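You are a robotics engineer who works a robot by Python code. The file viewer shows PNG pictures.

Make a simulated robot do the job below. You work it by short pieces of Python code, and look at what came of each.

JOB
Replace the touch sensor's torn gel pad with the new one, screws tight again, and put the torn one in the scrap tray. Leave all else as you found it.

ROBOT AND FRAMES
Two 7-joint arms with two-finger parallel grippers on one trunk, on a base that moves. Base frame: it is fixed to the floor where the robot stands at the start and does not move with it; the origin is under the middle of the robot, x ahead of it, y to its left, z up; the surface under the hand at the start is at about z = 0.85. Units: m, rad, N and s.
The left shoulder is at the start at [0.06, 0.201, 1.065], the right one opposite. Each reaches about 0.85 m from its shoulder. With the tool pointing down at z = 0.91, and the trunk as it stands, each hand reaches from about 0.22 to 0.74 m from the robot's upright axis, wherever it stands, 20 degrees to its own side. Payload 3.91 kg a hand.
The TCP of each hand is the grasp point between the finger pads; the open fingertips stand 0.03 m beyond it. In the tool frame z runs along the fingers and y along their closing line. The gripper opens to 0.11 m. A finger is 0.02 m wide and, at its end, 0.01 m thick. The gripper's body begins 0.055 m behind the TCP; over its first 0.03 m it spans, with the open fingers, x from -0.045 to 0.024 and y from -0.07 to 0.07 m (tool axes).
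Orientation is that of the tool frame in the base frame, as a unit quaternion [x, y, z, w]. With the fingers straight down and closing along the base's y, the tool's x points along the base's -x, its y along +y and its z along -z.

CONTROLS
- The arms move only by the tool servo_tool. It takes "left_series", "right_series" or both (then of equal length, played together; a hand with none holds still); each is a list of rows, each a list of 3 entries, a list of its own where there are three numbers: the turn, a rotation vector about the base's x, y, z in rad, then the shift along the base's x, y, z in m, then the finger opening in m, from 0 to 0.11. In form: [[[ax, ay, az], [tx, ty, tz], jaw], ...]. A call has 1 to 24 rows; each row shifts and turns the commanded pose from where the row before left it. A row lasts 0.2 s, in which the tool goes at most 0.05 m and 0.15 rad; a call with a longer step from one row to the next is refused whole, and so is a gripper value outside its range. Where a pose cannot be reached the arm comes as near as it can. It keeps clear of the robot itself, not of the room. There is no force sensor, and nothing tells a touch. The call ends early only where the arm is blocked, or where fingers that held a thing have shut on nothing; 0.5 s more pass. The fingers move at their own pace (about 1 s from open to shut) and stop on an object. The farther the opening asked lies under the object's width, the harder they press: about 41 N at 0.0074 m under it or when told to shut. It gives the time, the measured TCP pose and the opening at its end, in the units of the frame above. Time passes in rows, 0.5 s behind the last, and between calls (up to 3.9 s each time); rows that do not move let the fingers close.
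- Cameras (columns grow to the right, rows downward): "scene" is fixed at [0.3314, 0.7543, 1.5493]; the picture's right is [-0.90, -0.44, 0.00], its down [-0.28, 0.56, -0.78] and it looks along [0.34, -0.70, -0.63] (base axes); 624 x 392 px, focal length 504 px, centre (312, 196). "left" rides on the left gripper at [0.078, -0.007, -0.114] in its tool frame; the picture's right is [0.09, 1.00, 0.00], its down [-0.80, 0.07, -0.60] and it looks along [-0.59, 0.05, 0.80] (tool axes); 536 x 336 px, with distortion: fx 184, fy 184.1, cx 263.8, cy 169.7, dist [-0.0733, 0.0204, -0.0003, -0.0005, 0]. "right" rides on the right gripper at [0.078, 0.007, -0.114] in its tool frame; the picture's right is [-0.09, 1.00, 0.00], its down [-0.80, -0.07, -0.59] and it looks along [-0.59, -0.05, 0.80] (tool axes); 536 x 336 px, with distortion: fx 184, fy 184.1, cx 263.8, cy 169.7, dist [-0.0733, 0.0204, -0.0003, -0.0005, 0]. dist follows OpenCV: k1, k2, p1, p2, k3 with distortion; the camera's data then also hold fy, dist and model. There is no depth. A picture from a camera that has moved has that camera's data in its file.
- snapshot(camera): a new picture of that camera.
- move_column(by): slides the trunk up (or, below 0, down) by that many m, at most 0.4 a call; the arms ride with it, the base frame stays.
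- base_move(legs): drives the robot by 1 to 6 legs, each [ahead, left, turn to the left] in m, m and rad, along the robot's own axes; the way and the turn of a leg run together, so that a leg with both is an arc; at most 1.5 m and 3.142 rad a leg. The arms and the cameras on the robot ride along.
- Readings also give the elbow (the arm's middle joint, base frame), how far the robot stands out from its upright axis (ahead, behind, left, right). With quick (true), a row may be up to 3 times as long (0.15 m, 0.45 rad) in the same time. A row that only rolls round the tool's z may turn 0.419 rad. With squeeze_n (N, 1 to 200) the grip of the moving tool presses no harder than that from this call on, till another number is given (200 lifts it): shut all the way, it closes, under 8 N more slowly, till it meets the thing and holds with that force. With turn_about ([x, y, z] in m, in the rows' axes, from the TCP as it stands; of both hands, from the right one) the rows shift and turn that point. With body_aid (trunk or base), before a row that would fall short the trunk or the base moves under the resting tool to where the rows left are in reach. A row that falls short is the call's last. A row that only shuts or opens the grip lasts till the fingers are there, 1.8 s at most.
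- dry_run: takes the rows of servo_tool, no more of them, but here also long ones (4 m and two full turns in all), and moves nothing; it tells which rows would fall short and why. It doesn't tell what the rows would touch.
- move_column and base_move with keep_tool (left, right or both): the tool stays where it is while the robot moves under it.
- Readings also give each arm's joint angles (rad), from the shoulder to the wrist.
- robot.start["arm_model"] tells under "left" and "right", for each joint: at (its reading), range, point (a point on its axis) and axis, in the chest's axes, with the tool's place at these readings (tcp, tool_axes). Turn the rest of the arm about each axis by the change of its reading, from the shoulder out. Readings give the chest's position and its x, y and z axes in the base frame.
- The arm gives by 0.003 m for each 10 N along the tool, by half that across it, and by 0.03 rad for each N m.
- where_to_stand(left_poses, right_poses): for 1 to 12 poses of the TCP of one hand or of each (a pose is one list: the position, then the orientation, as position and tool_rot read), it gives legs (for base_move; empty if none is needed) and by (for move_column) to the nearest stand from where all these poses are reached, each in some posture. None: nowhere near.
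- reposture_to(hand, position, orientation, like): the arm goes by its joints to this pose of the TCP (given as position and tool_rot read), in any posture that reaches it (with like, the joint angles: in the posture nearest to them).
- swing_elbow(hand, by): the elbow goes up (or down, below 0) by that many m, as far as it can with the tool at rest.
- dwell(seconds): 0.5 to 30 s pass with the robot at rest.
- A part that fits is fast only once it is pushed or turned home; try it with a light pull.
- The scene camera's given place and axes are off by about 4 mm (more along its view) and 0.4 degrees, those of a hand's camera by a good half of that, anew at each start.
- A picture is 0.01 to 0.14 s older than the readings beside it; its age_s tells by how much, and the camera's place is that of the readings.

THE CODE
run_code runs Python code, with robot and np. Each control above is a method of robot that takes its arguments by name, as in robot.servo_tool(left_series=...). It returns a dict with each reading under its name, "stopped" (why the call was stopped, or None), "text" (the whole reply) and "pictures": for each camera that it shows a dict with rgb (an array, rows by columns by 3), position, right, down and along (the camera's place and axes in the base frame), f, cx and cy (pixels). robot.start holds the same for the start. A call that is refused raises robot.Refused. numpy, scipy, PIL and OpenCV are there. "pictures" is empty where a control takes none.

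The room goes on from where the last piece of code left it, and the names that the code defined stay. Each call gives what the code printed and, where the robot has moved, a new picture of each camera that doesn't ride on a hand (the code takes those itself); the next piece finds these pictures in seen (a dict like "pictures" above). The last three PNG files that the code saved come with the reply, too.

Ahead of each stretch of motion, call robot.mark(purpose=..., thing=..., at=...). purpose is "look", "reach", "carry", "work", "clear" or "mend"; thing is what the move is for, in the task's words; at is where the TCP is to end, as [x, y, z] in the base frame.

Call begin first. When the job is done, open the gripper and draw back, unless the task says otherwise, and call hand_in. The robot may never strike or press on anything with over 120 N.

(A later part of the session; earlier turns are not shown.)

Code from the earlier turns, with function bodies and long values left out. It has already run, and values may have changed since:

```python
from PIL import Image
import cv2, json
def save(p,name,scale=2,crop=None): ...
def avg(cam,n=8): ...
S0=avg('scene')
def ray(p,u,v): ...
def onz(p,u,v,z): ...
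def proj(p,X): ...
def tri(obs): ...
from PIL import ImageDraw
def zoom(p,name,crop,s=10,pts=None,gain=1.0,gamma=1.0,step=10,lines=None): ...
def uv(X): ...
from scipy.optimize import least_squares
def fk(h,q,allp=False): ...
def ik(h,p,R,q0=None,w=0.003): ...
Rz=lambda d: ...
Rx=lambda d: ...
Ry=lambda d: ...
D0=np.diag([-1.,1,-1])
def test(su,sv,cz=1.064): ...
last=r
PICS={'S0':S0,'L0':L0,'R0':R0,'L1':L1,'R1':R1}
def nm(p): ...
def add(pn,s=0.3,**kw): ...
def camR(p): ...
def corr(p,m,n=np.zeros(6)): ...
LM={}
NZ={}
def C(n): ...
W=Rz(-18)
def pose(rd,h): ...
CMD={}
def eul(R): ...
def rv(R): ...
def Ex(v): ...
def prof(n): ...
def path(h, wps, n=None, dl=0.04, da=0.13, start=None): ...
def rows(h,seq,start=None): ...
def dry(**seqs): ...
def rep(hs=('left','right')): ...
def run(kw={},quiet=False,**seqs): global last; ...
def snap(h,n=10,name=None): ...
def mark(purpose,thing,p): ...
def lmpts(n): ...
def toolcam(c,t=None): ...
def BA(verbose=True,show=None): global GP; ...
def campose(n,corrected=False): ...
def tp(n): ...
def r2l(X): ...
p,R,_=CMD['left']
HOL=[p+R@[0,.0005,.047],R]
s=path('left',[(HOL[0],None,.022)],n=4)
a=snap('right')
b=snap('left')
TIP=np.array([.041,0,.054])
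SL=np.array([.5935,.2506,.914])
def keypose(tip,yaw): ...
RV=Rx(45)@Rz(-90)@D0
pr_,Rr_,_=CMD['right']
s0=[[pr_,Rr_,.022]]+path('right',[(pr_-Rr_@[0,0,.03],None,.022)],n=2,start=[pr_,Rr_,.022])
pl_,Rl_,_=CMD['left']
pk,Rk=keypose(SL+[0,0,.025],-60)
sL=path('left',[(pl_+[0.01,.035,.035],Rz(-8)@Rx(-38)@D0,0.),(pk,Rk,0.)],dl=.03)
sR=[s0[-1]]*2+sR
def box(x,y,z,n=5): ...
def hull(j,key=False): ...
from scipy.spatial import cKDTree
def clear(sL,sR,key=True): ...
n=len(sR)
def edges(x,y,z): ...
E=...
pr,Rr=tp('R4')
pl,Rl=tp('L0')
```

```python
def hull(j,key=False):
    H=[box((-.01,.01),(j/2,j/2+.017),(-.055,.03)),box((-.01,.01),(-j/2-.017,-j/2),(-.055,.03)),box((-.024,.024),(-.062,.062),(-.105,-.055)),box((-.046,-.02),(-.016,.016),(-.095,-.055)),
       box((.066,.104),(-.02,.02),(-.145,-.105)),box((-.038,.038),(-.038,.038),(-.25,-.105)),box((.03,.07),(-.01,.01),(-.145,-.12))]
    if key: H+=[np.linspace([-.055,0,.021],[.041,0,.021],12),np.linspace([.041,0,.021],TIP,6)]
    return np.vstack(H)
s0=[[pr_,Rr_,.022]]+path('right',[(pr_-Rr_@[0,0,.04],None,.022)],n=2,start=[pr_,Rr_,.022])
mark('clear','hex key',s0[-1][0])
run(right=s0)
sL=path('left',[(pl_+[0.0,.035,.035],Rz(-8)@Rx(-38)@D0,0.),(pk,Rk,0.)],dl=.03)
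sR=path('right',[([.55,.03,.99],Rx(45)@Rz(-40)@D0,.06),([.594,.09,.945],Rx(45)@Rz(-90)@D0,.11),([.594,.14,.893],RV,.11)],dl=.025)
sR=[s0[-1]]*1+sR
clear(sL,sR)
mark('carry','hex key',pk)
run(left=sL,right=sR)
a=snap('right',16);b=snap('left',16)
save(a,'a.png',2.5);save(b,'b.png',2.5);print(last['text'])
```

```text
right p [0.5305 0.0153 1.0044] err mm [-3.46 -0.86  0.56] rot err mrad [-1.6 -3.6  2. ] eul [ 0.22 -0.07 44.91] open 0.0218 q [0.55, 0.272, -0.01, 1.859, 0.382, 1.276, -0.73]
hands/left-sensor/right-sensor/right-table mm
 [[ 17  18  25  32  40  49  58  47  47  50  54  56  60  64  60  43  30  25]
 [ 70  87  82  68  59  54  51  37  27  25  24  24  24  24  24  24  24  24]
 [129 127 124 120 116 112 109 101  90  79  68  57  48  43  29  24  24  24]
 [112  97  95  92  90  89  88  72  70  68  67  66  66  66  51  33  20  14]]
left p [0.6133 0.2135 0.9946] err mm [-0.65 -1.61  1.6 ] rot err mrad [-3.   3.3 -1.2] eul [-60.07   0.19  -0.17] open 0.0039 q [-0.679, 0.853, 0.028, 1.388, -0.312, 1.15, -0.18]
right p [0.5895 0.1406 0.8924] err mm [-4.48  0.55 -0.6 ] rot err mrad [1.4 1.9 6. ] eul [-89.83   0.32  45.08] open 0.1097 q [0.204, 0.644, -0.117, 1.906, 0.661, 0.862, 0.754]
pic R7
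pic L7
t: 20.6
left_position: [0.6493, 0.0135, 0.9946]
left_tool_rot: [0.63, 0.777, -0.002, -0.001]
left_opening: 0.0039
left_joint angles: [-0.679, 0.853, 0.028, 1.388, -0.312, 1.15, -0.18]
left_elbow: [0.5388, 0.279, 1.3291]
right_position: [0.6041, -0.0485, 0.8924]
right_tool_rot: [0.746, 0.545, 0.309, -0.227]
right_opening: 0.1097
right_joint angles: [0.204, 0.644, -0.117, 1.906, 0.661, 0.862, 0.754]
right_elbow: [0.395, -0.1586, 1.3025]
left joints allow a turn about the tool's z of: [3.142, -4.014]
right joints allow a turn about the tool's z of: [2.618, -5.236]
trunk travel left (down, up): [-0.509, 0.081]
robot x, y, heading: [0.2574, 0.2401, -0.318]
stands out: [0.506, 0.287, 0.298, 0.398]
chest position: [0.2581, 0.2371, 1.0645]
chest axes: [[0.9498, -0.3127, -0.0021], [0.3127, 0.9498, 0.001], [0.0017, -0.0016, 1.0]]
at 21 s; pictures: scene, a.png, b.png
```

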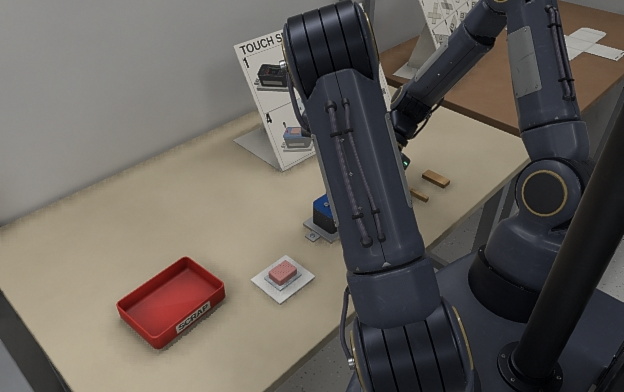

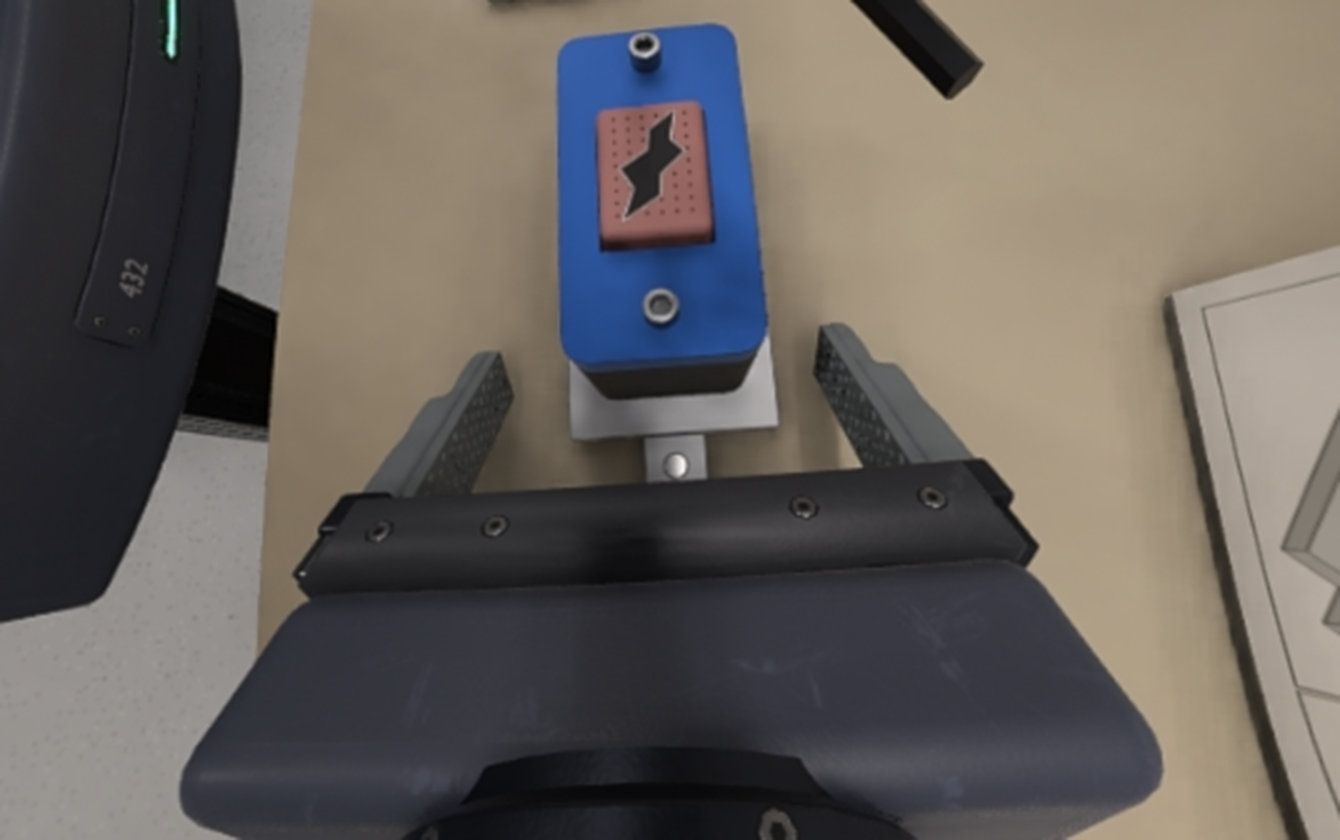

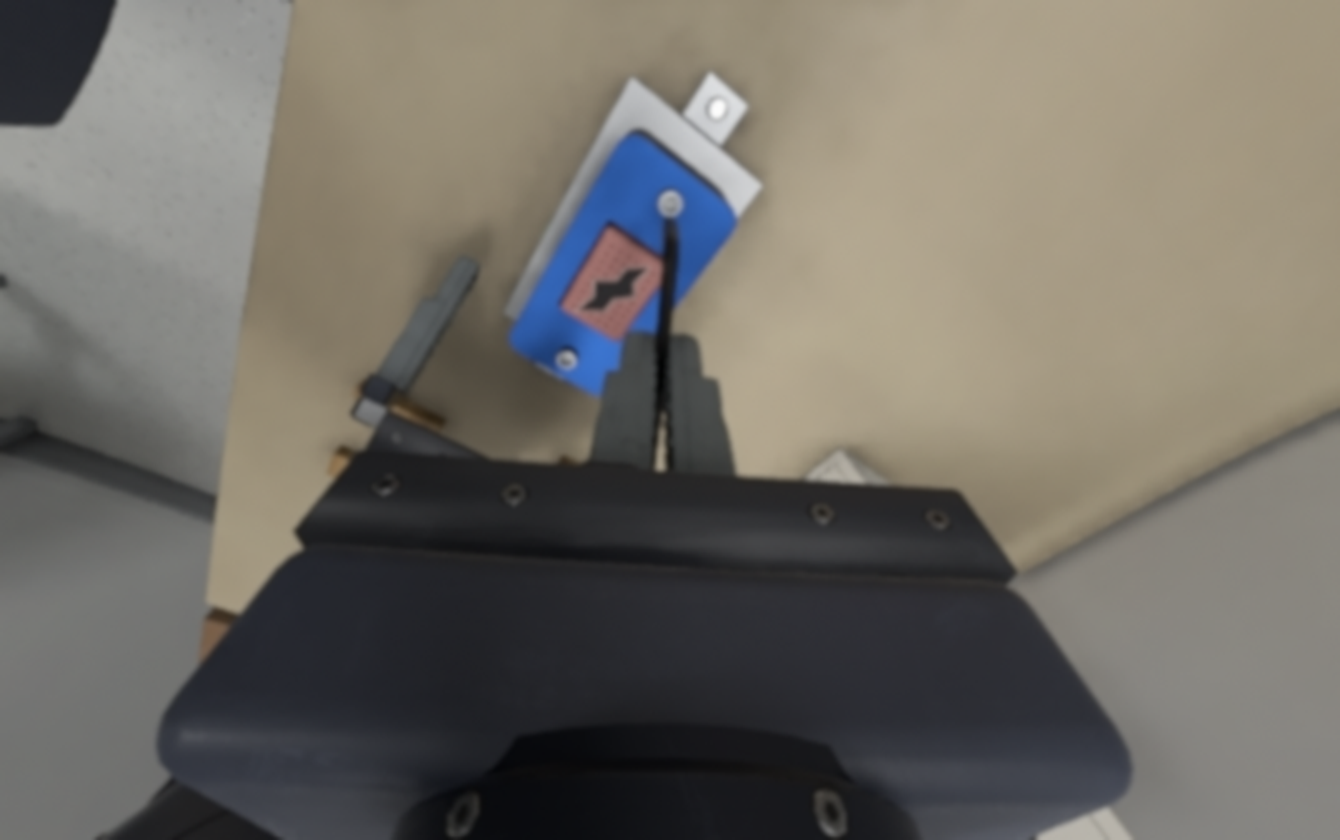

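```python
zoom(PICS['R7'],'a.png',(215,0,320,110),12,gamma=.7,pts=lmpts('R7'))
zoom(PICS['R7'],'b.png',(215,95,320,200),12,gamma=.7,pts=lmpts('R7'))
zoom(PICS['L7'],'c.png',(195,20,315,165),10,gamma=.7,pts=lmpts('L7'))
```

```text
at 21 s; pictures: a.png, b.png, c.png
```

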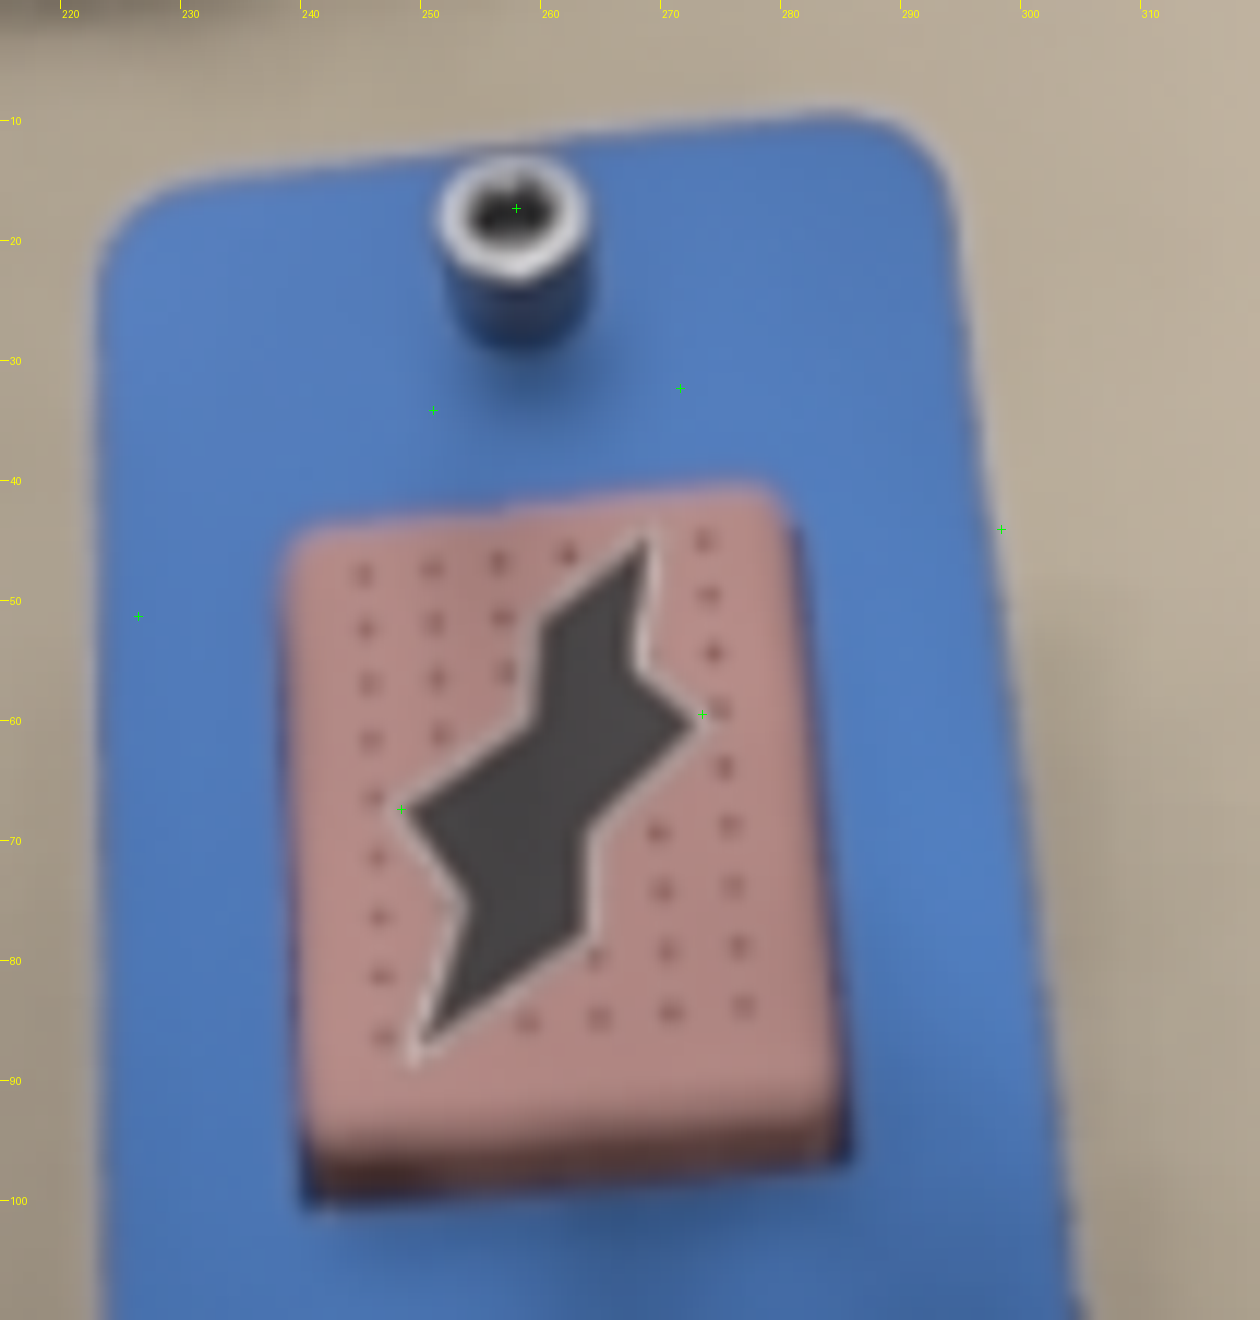

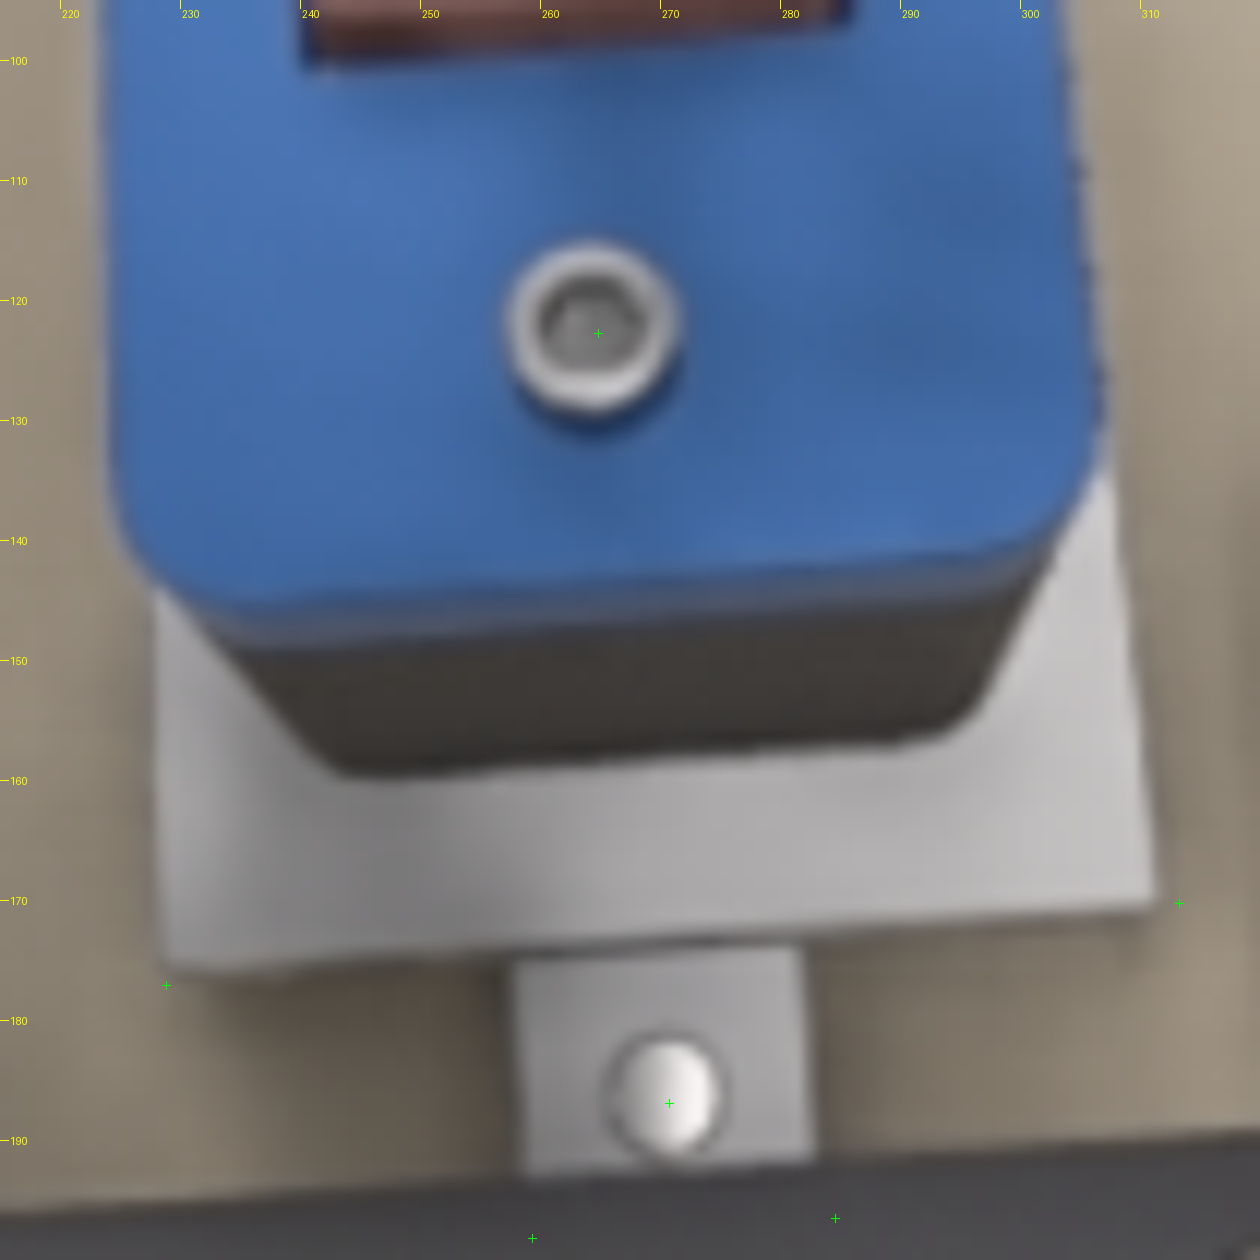

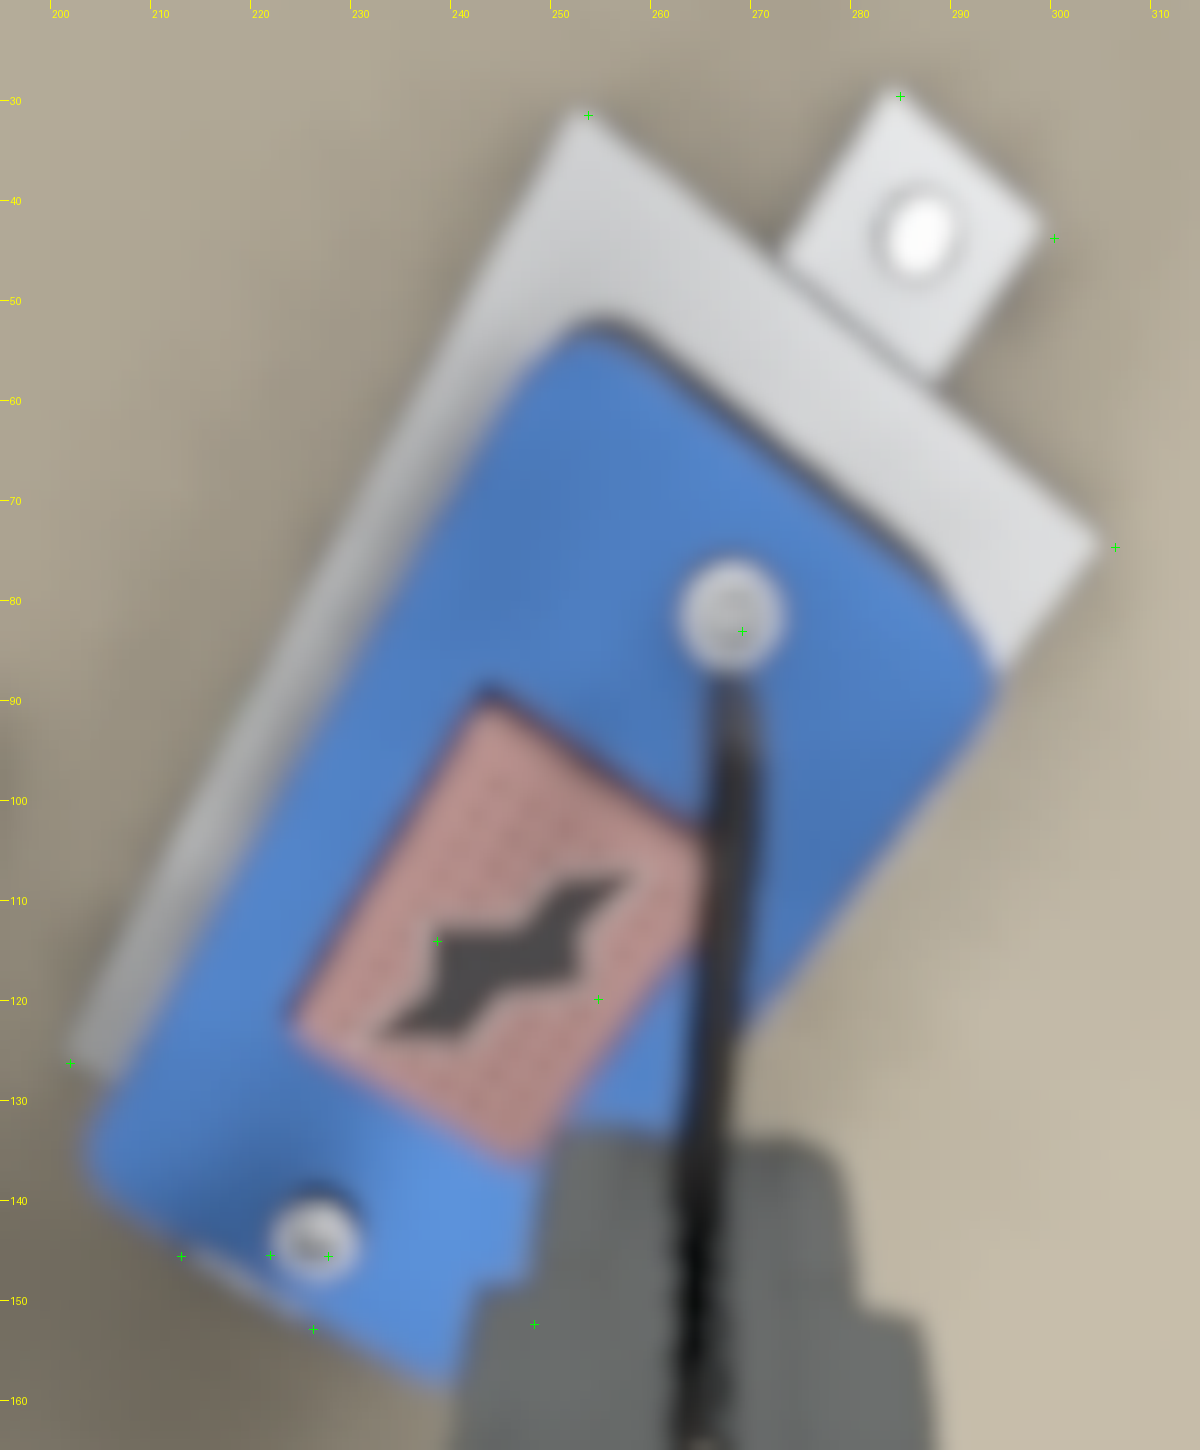

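```python
add('R7',.2,screwL=(257.8,18.0),screwR=(264.3,122.2))
add('R7',pl_b=(228.2,176.7),pl_a=(311.5,170.2),boltR=(270.4,186.5),tear=(273.6,60),tear2=(248,67.2))
add('L7',.2,screwL=(268.2,81.7),screwR=(226.6,144))
add('L7',pl_c=(252.8,30),pl_d=(305.3,74.2),tabL_c=(284.3,28),tabL_d=(299.7,42.4),pl_b=(201,125.7),tear=(253.8,118.3),tear2=(238,112.3))
BA(show=['screwR','screwL','hole1','hole2','restA_c1','pl_b'])
from scipy.ndimage import gaussian_filter
def T(c):
    q=dict(c)
    for k in ('position','right','down','along'): q[k]=W.T@c[k]
    return q
def CT(n): return T(C(n))
def rays(p,uu,vv):
    K=np.array([[p['f'],0,p['cx']],[0,p['fy'],p['cy']],[0,0,1.]])
    xy=cv2.undistortPointsIter(np.stack([uu.ravel(),vv.ravel()],1)[:,None].astype(float),K,np.array(p['dist'],float),None,None,(3,30,1e-9))[:,0]
    return (xy[:,:1]*p['right']+xy[:,1:]*p['down']+p['along']).reshape(uu.shape+(3,))
def fithex(n,S,angs=range(0,60,5),hh=.006,ss=4,show=None,fixed=None,cam=None):
    c=cam or CT(n);u0,v0=proj(c,S)[0];rad=np.abs(proj(c,S+.005*np.array([[1,0,0],[0,1,0],[.7,.7,0],[.7,-.7,0]]))-[u0,v0]).max()
    m=int(rad+5);x0,y0=int(u0)-m,max(int(v0)-m,0);N=2*m+1
    img=c['rgb'][y0:y0+N,x0:x0+N];g=(np.arange(N*ss)+.5)/ss
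    uu,vv=np.meshgrid(x0+g,y0+g);d=rays(c,uu,vv);o=c['position'];sl=d[...,:2]/-d[...,2:]
    Pz=o[:2]+sl*(o[2]-S[2])-S[:2];Pz=Pz*1e3
    ds=lambda a:a.reshape(N,ss,N,ss).mean((1,3))
    mask=ds(np.linalg.norm(Pz,axis=2))<6.3
    sg=lambda a:np.clip(.5+a/.2,0,1)
    def model(x):
        cx,cy,an,af,R,dep,s=x;P=Pz-[cx,cy]
        nn=np.array([[np.cos(a),np.sin(a)] for a in np.radians(an+30+60*np.arange(6))])
        top=sg(R-np.linalg.norm(P,axis=2));dd=af/2-P@nn.T;hx=sg(dd.min(2))
        tt=np.where(sl@nn.T>1e-4,np.maximum(dd,0.01)/np.maximum(sl@nn.T,1e-4),1e3)
        fl=sg((af/2-(P+sl*dep)@nn.T).min(2))
        w=np.exp(-(tt-tt.min(2,keepdims=True))/.15);w/=w.sum(2,keepdims=True)
        t=np.clip(-(P*sl).sum(2)/(sl*sl).sum(2),0,hh*1e3);side=sg(R-np.linalg.norm(P+sl*t[...,None],axis=2))*(1-top)
        bg=(1-top)-side;ring=top*(1-hx)
        L=[bg,bg*P[...,0]/5,bg*P[...,1]/5,side,ring,ring*P[...,0]/5,ring*P[...,1]/5,hx*fl]+[hx*(1-fl)*w[...,i] for i in range(6)]
        A=np.stack([ds(gaussian_filter(l,abs(s)*ss,mode='nearest')) for l in L],2)
        Am=A[mask];co=np.linalg.solve(Am.T@Am+.01*np.eye(len(L)),Am.T@img[mask]);return A@co
    def res(x): return (model(x)-img)[mask].ravel()
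    x=np.array([0,0,0,5.5,5,3.5,.6 if n[0]=='R' else 1.]);out=[]
    fr=[0,1,3,4,6] if fixed is None else fixed
    for a in angs:
        def f(y): z=x.copy();z[2]=a;z[fr]=y;return res(z)
        s=least_squares(f,x[fr],diff_step=None,max_nfev=8);x[fr]=s.x;z=x.copy();z[2]=a;out.append((np.sqrt(np.mean(s.fun**2)),z))
    print(n,[(a,round(o_[0],2)) for a,o_ in zip(angs,out)])
    s=least_squares(res,min(out,key=lambda t:t[0])[1],x_scale=[.1,.1,3,.1,.1,.5,.1],max_nfev=20);print(' fit cx,cy,ang,af,R,depth,blur',np.round(s.x,2),'rms %.2f'%np.sqrt(np.mean(s.fun**2)))
    X=S+[s.x[0]/1e3,s.x[1]/1e3,0];print(' centre',X,proj(c,X)[0])
    if show: Image.fromarray(np.clip(np.hstack([img,model(s.x)])*1.3,0,255).astype(np.uint8)).resize((1000,500),Image.BICUBIC).save(show)
    return s.x,X
SL=uv(LM['screwL']);SR=uv(LM['screwR'])
fithex('R7',SR,show='a.png');fithex('R7',SL,show='b.png');fithex('L7',SR);
```

```text
L0 px rms 0.30 camnoise [-0.13 -0.13  0.73 -0.14 -0.06 -0.82] tool-reading [ 0.29 -0.15 -0.23 -1.72 -0.77  0.17]
L1 px rms 0.21 camnoise [ 0.05 -0.19  0.32  0.21  0.82  0.14] tool-reading [-0.25 -0.01 -0.35 -1.93 -1.03 -0.33]
L2 px rms 0.31 camnoise [-0.23 -0.05 -0.25  0.77 -0.16 -0.15] tool-reading [0.44 1.   0.11 1.09 0.54 0.24]
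L4 px rms 0.14 camnoise [-0.74 -0.88 -0.28 -1.23  1.   -0.49] tool-reading [0.34 0.55 0.21 0.8  0.61 0.54]
L7 px rms 0.15 camnoise [ 0.81 -0.63  0.3  -0.91 -0.23  0.56] tool-reading [ 0.33  0.36 -0.11  0.88 -2.48  0.17]
R0 px rms 0.23 camnoise [-0.09  0.13  0.26 -1.09  0.29  1.05] tool-reading [ 0.26 -0.62 -0.06  0.71 -1.58 -1.52]
R1 px rms 0.22 camnoise [-0.92  0.56  0.02  1.63  2.34 -0.74] tool-reading [-0.61 -0.28 -0.64 -0.61  3.58  2.55]
R2 px rms 0.16 camnoise [ 0.31  0.72 -0.44  0.08 -0.97  0.  ] tool-reading [-1.28 -0.3   0.51  0.77  1.17 -0.13]
R3 px rms 0.16 camnoise [ 0.19  0.93 -0.2   0.27  0.11  0.35] tool-reading [ 0.26 -0.37 -0.35  0.79 -0.49 -0.35]
R4 px rms 0.18 camnoise [-0.4   0.25 -0.1   0.65 -0.31 -1.03] tool-reading [ 0.3  -0.28  0.46 -0.56  1.29  0.31]
R7 px rms 0.12 camnoise [-0.22 -0.23  0.39 -0.65  0.07 -0.21] tool-reading [ 0.49  0.07 -0.14  0.9  -1.02  1.24]
L [-0.05 -0.03  0.03 -0.17 -0.12 -0.02 -0.37 -0.02 -0.07 -0.21  0.03  0.05] [ 0.03 -0.   -0.01  0.    0.05 -0.08 -0.03  0.14]
R [ 0.03  0.22 -0.02  0.22 -0.02  0.21  0.   -0.02 -0.18 -0.43  0.1   0.18] [ 0.02 -0.09 -0.01 -0.04 -0.05  0.05  0.08  0.02]
rms 0.5961378787929675 GP [  9.3911   1.0259  29.8625  23.7712 -64.5514  25.0243  45.669    0.       0.    ]
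S [ 0.5298  0.8684 -1.9217  1.5327  2.3608 -2.7072] None
L [-1.2513  2.4535 -2.1383  4.6265 -2.6102 -1.2632] [ 0.0773 -0.0064 -0.1166 -0.5084 -0.4689  1.4289]
R [ 0.4815 -1.1021 -0.2507  1.5684 -0.2298  0.1603] [ 0.0788  0.0071 -0.1149 -0.4797 -0.5249  1.5988]
screwR [0.5931 0.1647 0.9139]
screwL [0.593  0.2505 0.9139]
hole1 [ 0.6533 -0.0023  0.8616]
hole2 [0.6534 0.0377 0.8616]
restA_c1 [ 0.5531 -0.0581  0.8616]
pl_b [0.5533 0.1373 0.8562]
R7 [(0, np.float64(9.37)), (5, np.float64(9.44)), (10, np.float64(9.52)), (15, np.float64(9.62)), (20, np.float64(9.71)), (25, np.float64(9.76)), (30, np.float64(9.76)), (35, np.float64(9.29)), (40, np.float64(9.48)), (45, np.float64(9.45)), (50, np.float64(9.4)), (55, np.float64(9.34))]
 fit cx,cy,ang,af,R,depth,blur [ 0.02  0.11 35.17  6.02  4.61  4.28  0.67] rms 9.19
 centre [0.5931 0.1648 0.9139] [264.2547 122.0918]
R7 [(0, np.float64(9.47)), (5, np.float64(9.28)), (10, np.float64(9.32)), (15, np.float64(9.49)), (20, np.float64(9.75)), (25, np.float64(10.0)), (30, np.float64(10.32)), (35, np.float64(10.56)), (40, np.float64(10.51)), (45, np.float64(10.31)), (50, np.float64(10.05)), (55, np.float64(9.74))]
 fit cx,cy,ang,af,R,depth,blur [-0.05 -0.05  4.95  5.67  4.51  3.61  0.83] rms 9.27
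 centre [0.593  0.2504 0.9139] [257.7717  18.0178]
L7 [(0, np.float64(3.02)), (5, np.float64(2.87)), (10, np.float64(2.81)), (15, np.float64(2.85)), (20, np.float64(2.92)), (25, np.float64(2.91)), (30, np.float64(2.94)), (35, np.float64(2.94)), (40, np.float64(2.96)), (45, np.float64(2.91)), (50, np.float64(2.86)), (55, np.float64(2.8))]
 fit cx,cy,ang,af,R,depth,blur [ 0.    0.33 54.89  5.48  4.79  3.66  1.26] rms 2.77
 centre [0.5931 0.1651 0.9139] [226.9785 143.9159]
at 21 s; pictures: a.png, b.png
```

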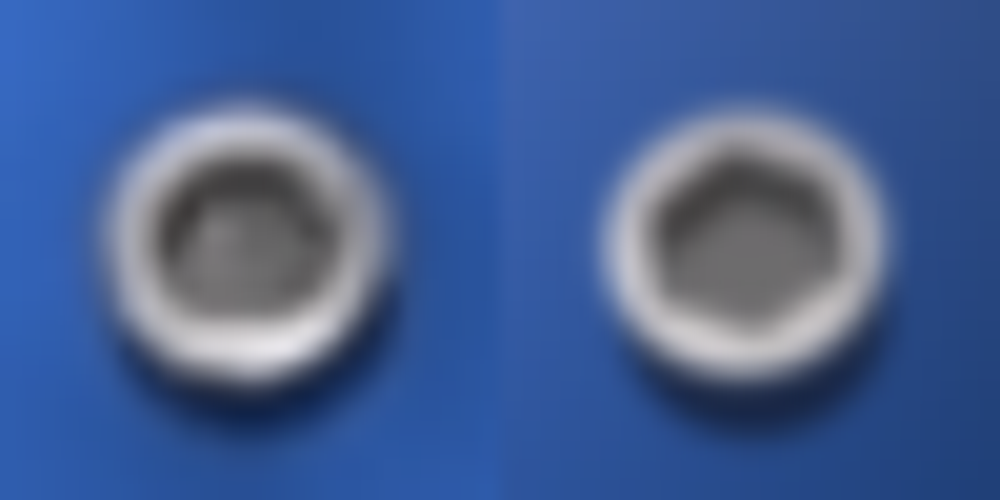

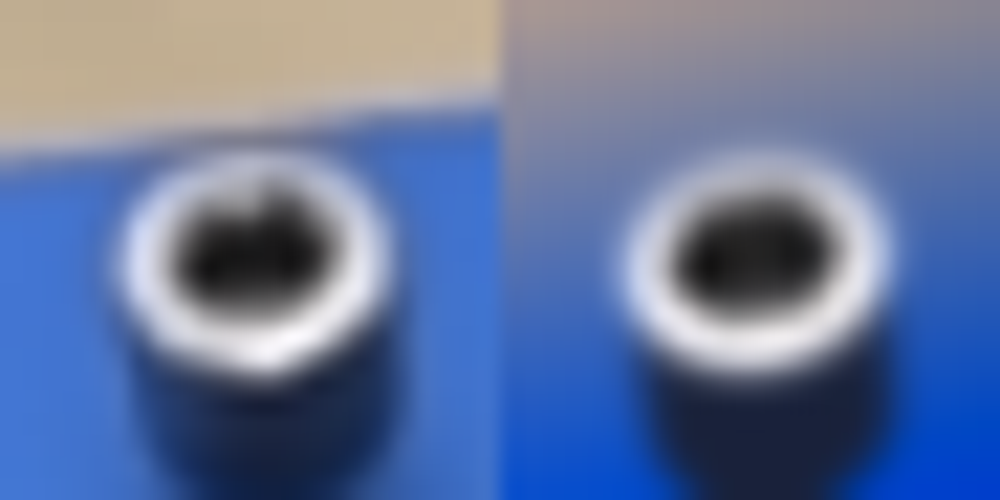

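```python
from scipy.ndimage import map_coordinates
def rect(n,S,half=.008,N=500,cam=None):
    c=cam or CT(n);g=np.linspace(-half,half,N);a,b=np.meshgrid(g,-g)  # right=+u, up=+v
    q=proj(c,np.stack([S[0]+a.ravel(),S[1]+b.ravel(),np.full(a.size,S[2])],1))-.5
    return np.stack([map_coordinates(c['rgb'][...,k],[q[:,1],q[:,0]],order=3,mode='nearest').reshape(N,N) for k in range(3)],2)
def show(a,name,gain=1.3): Image.fromarray(np.clip(a*gain,0,255).astype(np.uint8)).save(name)
def fithex2(n,S,angs=range(0,60,5),ss=4,rm=3.9,name=None,cam=None):
    c=cam or CT(n);u0,v0=proj(c,S)[0]
    m=10;x0,y0=int(u0)-m,max(int(v0)-m,0);N=2*m+1
    img=c['rgb'][y0:y0+N,x0:x0+N]@[.3,.59,.11];g=(np.arange(N*ss)+.5)/ss
    uu,vv=np.meshgrid(x0+g,y0+g);d=rays(c,uu,vv);o=c['position'];sl=d[...,:2]/-d[...,2:]
    Pz=(o[:2]+sl*(o[2]-S[2])-S[:2])*1e3
    ds=lambda a:a.reshape(N,ss,N,ss).mean((1,3))
    mask=ds(np.linalg.norm(Pz,axis=2))<rm
    sg=lambda a:np.clip(.5+a/.2,0,1)
    def model(x):
        cx,cy,an,af,dep,s=x;P=Pz-[cx,cy];ph=np.arctan2(P[...,1],P[...,0])
        nn=np.array([[np.cos(a),np.sin(a)] for a in np.radians(an+30+60*np.arange(6))])
        dd=af/2-P@nn.T;hx=sg(dd.min(2));top=sg(4.7-np.linalg.norm(P,axis=2))
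        tt=np.where(sl@nn.T>1e-4,np.maximum(dd,0.01)/np.maximum(sl@nn.T,1e-4),1e3)
        fl=sg((af/2-(P+sl*dep)@nn.T).min(2))
        w=np.exp(-(tt-tt.min(2,keepdims=True))/.15);w/=w.sum(2,keepdims=True)
        ring=top*(1-hx)
        L=[ring*10,hx*10,(1-top)*10]+[ring*f(k*ph) for k in(1,2) for f in(np.cos,np.sin)]+[hx*fl*3]+[hx*(1-fl)*w[...,i] for i in range(6)]
        A=np.stack([ds(gaussian_filter(l,abs(s)*ss,mode='nearest')) for l in L],2)
        Am=A[mask];co=np.linalg.solve(Am.T@Am+.03*np.eye(len(L)),Am.T@img[mask]);return A@co
    x00=np.array([0,0,0,5.7,4,.5 if n[0]=='R' else 1.1])
    def res(x): return np.r_[(model(x)-img)[mask].ravel(),(x-x00)*[5,5,0,30,10,30]]
    out=[];fr=[0,1,3,5]
    for a in angs:
        def f(y): z=x00.copy();z[2]=a;z[fr]=y;return res(z)
        s=least_squares(f,x00[fr]+.01,max_nfev=10,x_scale=.1);z=x00.copy();z[fr]=s.x;z[2]=a;out.append((np.sqrt(np.mean(s.fun**2)),z))
    print(n,' '.join('%d:%.1f'%(a,o_[0]) for a,o_ in zip(angs,out)))
    s=least_squares(res,min(out,key=lambda t:t[0])[1]+.01,x_scale=[.1,.1,3,.1,.5,.1],max_nfev=20);print(' fit cx,cy,ang,af,depth,blur',np.round(s.x,2),'rms %.2f'%np.sqrt(np.mean(s.fun**2)))
    X=S+[s.x[0]/1e3,s.x[1]/1e3,0];print(' centre',X,proj(c,X)[0])
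    if name:
        im=Image.fromarray(np.clip(np.hstack([rect(n,X,cam=c)]*2)*1.3,0,255).astype(np.uint8));dr=ImageDraw.Draw(im);r_=s.x[3]/np.sqrt(3)*250/8
        dr.line([(750+r_*np.cos(a),250-r_*np.sin(a)) for a in np.radians(s.x[2]+60*np.arange(7))],fill=(0,255,0));im.save(name)
    return s.x,X
fithex2('R7',SR,name='a.png');fithex2('R7',SL,name='b.png');fithex2('R4',SR);fithex2('R5',SR);fithex2('R1',SR);fithex2('R1',SL);
```

```text
R7 0:6.4 5:6.7 10:7.0 15:7.4 20:7.6 25:7.8 30:7.8 35:7.5 40:7.3 45:6.9 50:6.6 55:6.4
 fit cx,cy,ang,af,depth,blur [ 0.04  0.19 56.    5.81  4.09  0.48] rms 6.42
 centre [0.5931 0.1649 0.9139] [264.2699 121.9768]
R7 0:5.7 5:5.4 10:5.6 15:6.1 20:7.0 25:7.9 30:8.5 35:8.7 40:8.5 45:7.9 50:7.2 55:6.3
 fit cx,cy,ang,af,depth,blur [-0.03 -0.    5.52  5.66  3.83  1.  ] rms 5.40
 centre [0.593  0.2505 0.9139] [257.7859  17.9698]
R4 0:1.9 5:1.7 10:1.7 15:1.7 20:1.6 25:1.6 30:1.7 35:1.7 40:1.9 45:1.7 50:1.7 55:1.6
 fit cx,cy,ang,af,depth,blur [ 0.92  0.07 18.79  5.67  4.    0.46] rms 1.59
 centre [0.594  0.1648 0.9139] [295.1382 147.5539]
R5 0:3.9 5:3.8 10:3.6 15:4.0 20:4.1 25:3.5 30:3.4 35:3.4 40:4.2 45:4.3 50:4.1 55:3.3
 fit cx,cy,ang,af,depth,blur [ 0.15  0.93 55.89  5.8   3.97  0.46] rms 3.17
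 centre [0.5932 0.1657 0.9139] [295.4607 146.7302]
R1 0:1.6 5:1.7 10:2.1 15:2.6 20:1.9 25:2.0 30:2.0 35:1.8 40:1.6 45:1.6 50:1.5 55:1.5
 fit cx,cy,ang,af,depth,blur [ 0.12 -0.42 49.86  5.68  4.02  0.47] rms 1.49
 centre [0.5932 0.1643 0.9139] [293.0082 103.8741]
R1 0:2.8 5:2.9 10:2.3 15:2.5 20:2.0 25:2.0 30:1.9 35:1.9 40:2.3 45:2.9 50:3.1 55:3.2
 fit cx,cy,ang,af,depth,blur [-0.09  0.17 32.56  5.72  4.02  0.4 ] rms 1.86
 centre [0.5929 0.2507 0.9139] [342.6057  99.8353]
at 21 s; pictures: a.png, b.png
```

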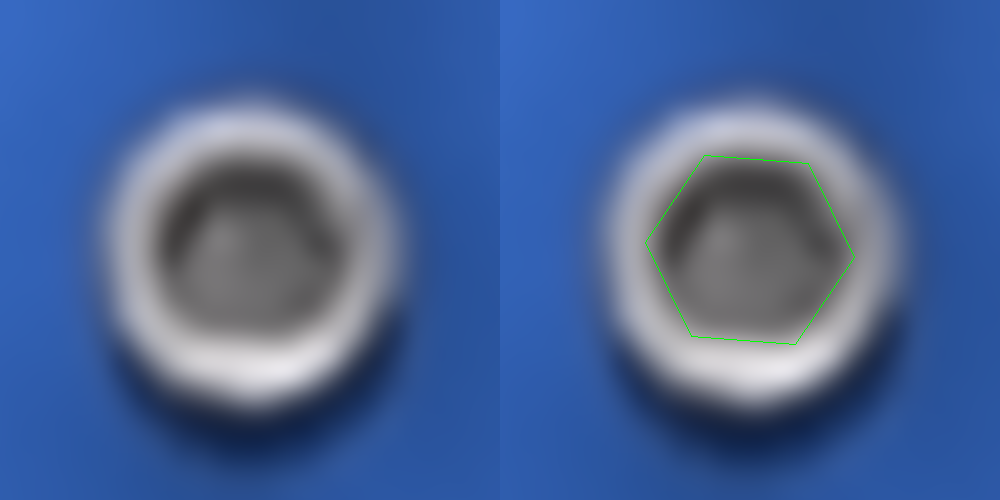

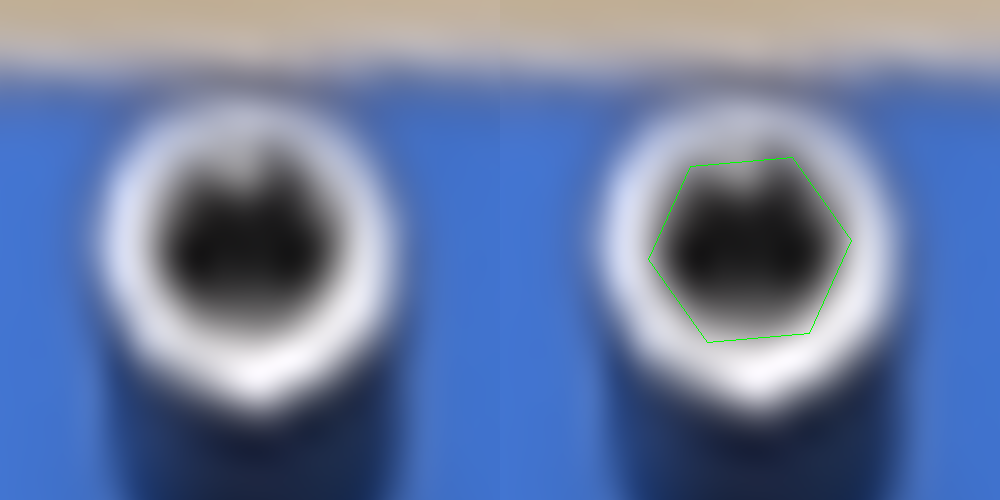

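```python
a=rect('R7',SL,.005);b=rect('R7',SR,.005)
show(np.hstack([(a-10)*6,(b-45)*4]),'a.png',1)
print(np.round(PICS['R7']['rgb'][13:23,251:265]@[.3,.59,.11]).astype(int))
zoom(PICS['R7'],'b.png',(330,0,410,50),14,gamma=.5)
for n in ('L7','R7'): print(n,tp(n)[0],eul(tp(n)[1]))
```

```text
[[ 90  86  90 104 119 132 139 133 127 119 104  86  81  83]
 [ 81  91 125 142 141 135 129 107 115 138 139 114  86  82]
 [ 88 125 154 133 103 103 102  67  66 107 141 144 104  83]
 [103 159 152 100  54  42  42  28  34  69 117 159 128  88]
 [114 168 140  72  29  19  20  19  18  39 105 167 138  87]
 [118 170 137  59  18  22  25  25  23  54 128 177 136  85]
 [102 160 156  98  51  47  52  57  67 110 169 176 117  75]
 [ 81 120 160 155 120 104 104 109 133 171 177 131  77  66]
 [ 74  79 133 160 162 164 170 181 194 177 123  67  46  65]
 [ 79  55  73  95 117 141 168 177 140  91  53  35  40  62]]
L7 [0.6135 0.2139 0.9945] [-60.0614   0.0698  -0.0808]
R7 [0.59   0.1408 0.8923] [-89.7538   0.3428  45.1441]
at 21 s; pictures: a.png, b.png
```

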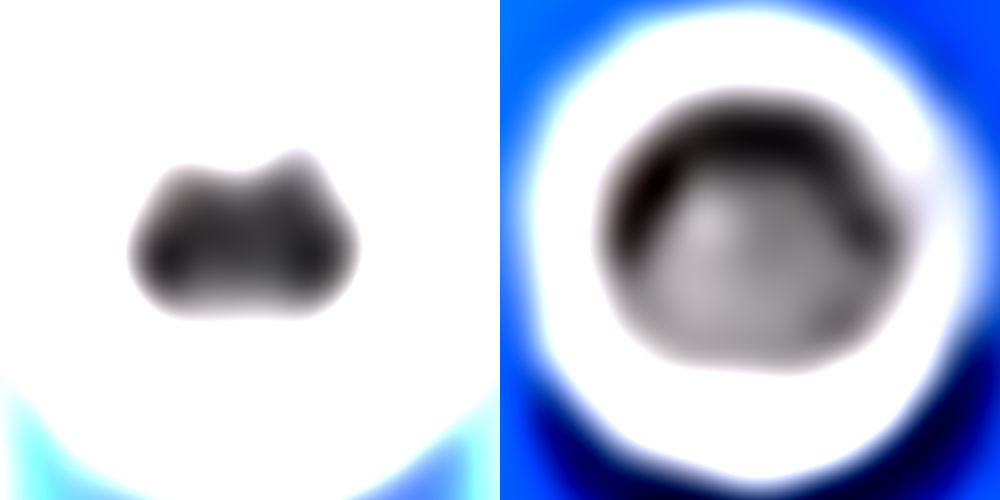

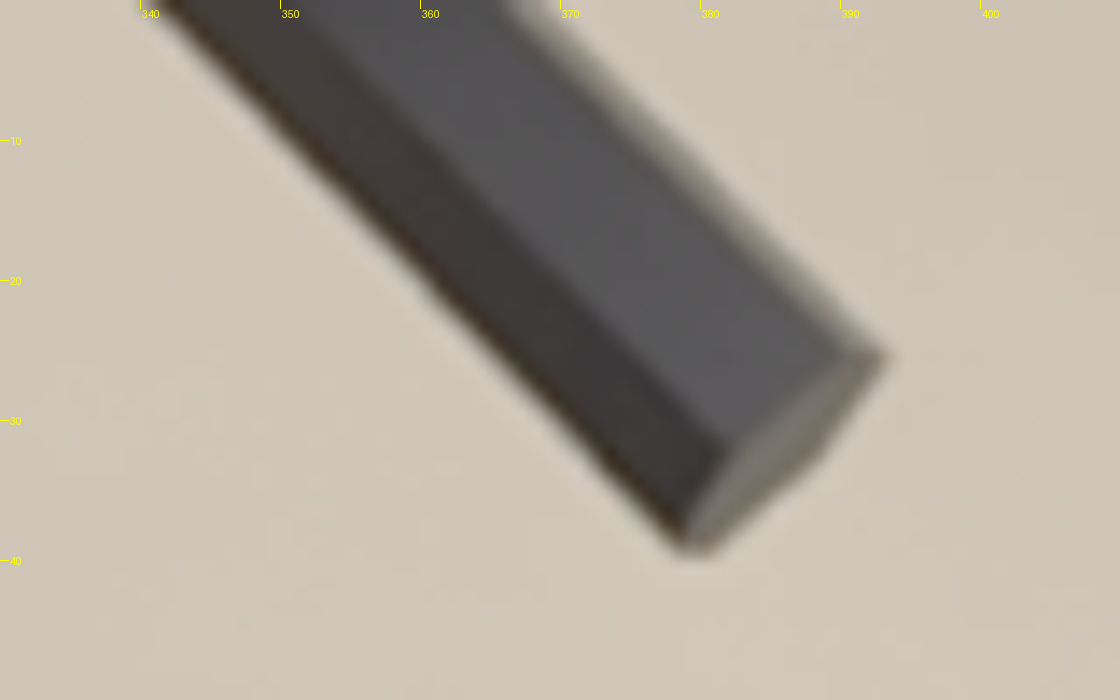

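```python
tl=toolcam('L');tc=toolcam('R')
def ony(n,nl,u,v):
    pl,Rl=tp(nl);o,d=ray(CT(n),u,v);o=Rl.T@(o-pl);d=Rl.T@d;return o-d*o[1]/d[1]
print('long end',ony('R7','L7',385.7,32.3),ony('R7','L7',355,0))
NZ['R5']=NZ['R4'].copy();NZ['L5']=NZ['L4'].copy()
for q in [(206.7,72.0),(240,68.7),(257.3,85),(259.5,108),(248.6,108.5)]: print(q,ony('R5','L5',*q))
print('tip outer',onz(tl,268.1,87.3,.054),'axis',onz(tl,266.9,112,.021),onz(tl,265.3,130,.021))
pl,Rl=tp('L7');print('socket in tool',Rl.T@(SL-pl))
print(np.round(PICS['L7']['rgb'][74:100,260:277]@[.3,.59,.11]).astype(int))
print(np.round(PICS['L5']['rgb'][82:96,260:277]@[.3,.59,.11]).astype(int))
```

```text
long end [-0.0519  0.      0.0204] [-0.0351  0.      0.0202]
(206.7, 72.0) [0.0391 0.     0.0537]
(240, 68.7) [0.0389 0.     0.0312]
(257.3, 85) [0.0277 0.     0.0209]
(259.5, 108) [0.0116 0.     0.0209]
(248.6, 108.5) [0.012 0.    0.029]
tip outer [0.0421 0.0001 0.054 ] axis [ 0.0311 -0.0003  0.021 ] [ 0.0163 -0.0002  0.021 ]
socket in tool [0.042  0.0006 0.0806]
[[ 89  89  89  89  89  88  87  86  87  88  89  90  91  92  92  93  94]
 [ 89  88  88  87  85  85  89  94  97  96  92  89  89  90  91  92  93]
 [ 88  88  87  85  88  99 118 132 136 129 114  98  90  89  90  90  92]
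 [ 87  87  86  90 107 132 155 167 169 162 144 120  99  90  88  90  90]
 [ 86  85  87 103 132 159 170 171 168 165 158 142 116  96  89  89  90]
 [ 85  84  92 117 150 166 166 159 154 154 158 153 131 105  90  88  89]
 [ 84  84  96 126 155 164 161 157 153 152 155 156 139 112  92  88  88]
 [ 83  84  98 129 154 159 159 158 156 152 153 154 142 114  93  87  88]
 [ 81  82  96 125 148 153 151 152 149 146 148 152 140 112  92  87  87]
 [ 81  80  89 115 140 147 143 138 135 134 142 146 131 105  89  87  87]
 [ 80  79  82 102 128 142 141 135 131 134 139 134 114  94  86  86  87]
 [ 80  78  78  88 109 128 136 135 134 135 130 116  97  87  85  85  86]
 [ 80  78  77  78  88 101 109 112 114 114 107  95  86  84  84  85  86]
 [ 80  79  77  75  75  74  73  75  78  82  83  82  82  83  84  85  85]
 [ 81  79  78  76  71  63  53  50  55  62  70  78  82  83  84  85  85]
 [ 81  80  78  77  71  60  48  45  48  55  65  75  81  83  84  85  85]
 [ 82  81  80  78  72  60  48  44  48  54  63  74  81  84  85  85  85]
 [ 82  82  81  79  72  60  48  45  48  54  63  73  81  84  85  85  85]
 [ 83  82  82  79  73  60  48  44  48  54  62  72  81  84  85  85  86]
 [ 83  83  82  80  73  60  46  42  45  52  60  72  80  84  85  85  85]
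 [ 83  83  83  81  73  59  45  37  40  47  57  69  80  84  85  85  85]
 [ 84  83  83  81  73  58  41  32  34  41  52  65  77  82  84  84  84]
 [ 84  83  82  81  73  57  38  28  29  35  45  60  75  81  83  83  83]
 [ 82  82  82  80  72  55  36  25  26  31  41  57  73  80  82  82  82]
 [ 77  79  80  79  70  53  33  24  25  30  39  56  72  80  82  82  82]
 [ 69  74  77  76  68  51  32  24  25  29  39  56  72  80  81  81  81]]
[[107 106 104 104 103 103 104 105 106 108 110 111 112 112 112 112 112]
 [104 102 100  99  99 100 100 102 103 105 107 108 109 110 111 111 111]
 [102  99  97  95  95  96  97  98 100 102 103 105 106 108 108 109 110]
 [100  97  94  92  91  92  93  94  96  99 100 101 103 104 105 106 107]
 [ 98  95  91  88  87  87  86  85  87  92  96  97  99 100 101 104 105]
 [ 90  87  85  82  80  77  72  69  72  81  88  92  95  96  99 101 102]
 [ 79  75  75  74  72  67  60  57  60  68  78  86  91  94  96  98 100]
 [ 77  73  70  69  67  61  55  53  56  62  70  79  87  91  93  95  97]
 [ 85  82  78  75  70  63  55  53  55  59  64  72  79  85  89  92  95]
 [ 93  91  89  86  79  67  56  52  55  57  59  60  67  76  85  89  93]
 [ 97  96  95  92  85  70  56  51  53  55  55  52  55  69  81  88  91]
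 [ 99  98  98  95  87  72  55  48  48  51  52  48  49  64  78  85  89]
 [101 100 100  98  89  70  52  41  41  44  46  45  49  62  76  83  87]
 [103 103 102 100  89  69  47  34  32  35  39  40  47  62  75  82  85]]
at 21 s; pictures: none, as the robot has not moved
```

```python
TIP=np.array([.0391,0,.0537])
p,R,_=CMD['left']
t=p+R@[.0029,.0006,.0245]
mark('reach','screw',t)
run(left=path('left',[(t,None,None)],n=4))
a=snap('right');b=snap('left')
def keylines(pl,Rl):
    hx=np.array([[np.cos(a),np.sin(a),0] for a in np.radians(60*np.arange(7))])*.00289
    return [(TIP+hx)@Rl.T+pl]+[np.array([TIP+h,TIP+h-[0,0,.02]])@Rl.T+pl for h in hx[:6]]
def two(nr,nl,S,s=18,m=22):
    o=[]
    for n in (nr,nl):
        u,v=proj(CT(n),S)[0];u=int(u);v=max(int(v),m)
        zoom(PICS[n],'t.png',(u-m,v-m,u+m,v+m),s,gamma=.65,step=5);o.append(np.array(Image.open('t.png')))
    import os;os.remove('t.png');Image.fromarray(np.hstack(o)).save('a.png')
two('R8','L8',SL);print(campose('L7')[0],campose('L8')[0],campose('R7')[0],campose('R8')[0])
```

```text
left p [0.6125 0.218  0.9705] err mm [-0.57  0.14  2.  ] rot err mrad [-0.4  4.4 -1.2] eul [-60.07   0.25  -0.02] open 0.0039 q [-0.668, 0.878, 0.021, 1.431, -0.321, 1.082, -0.171]
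pic R8
pic L8
[0.6125 0.2144 0.9941] [0.611  0.2165 0.9703] [0.5901 0.1411 0.8919] [0.5902 0.1409 0.8921]
at 22 s; pictures: scene, a.png
```

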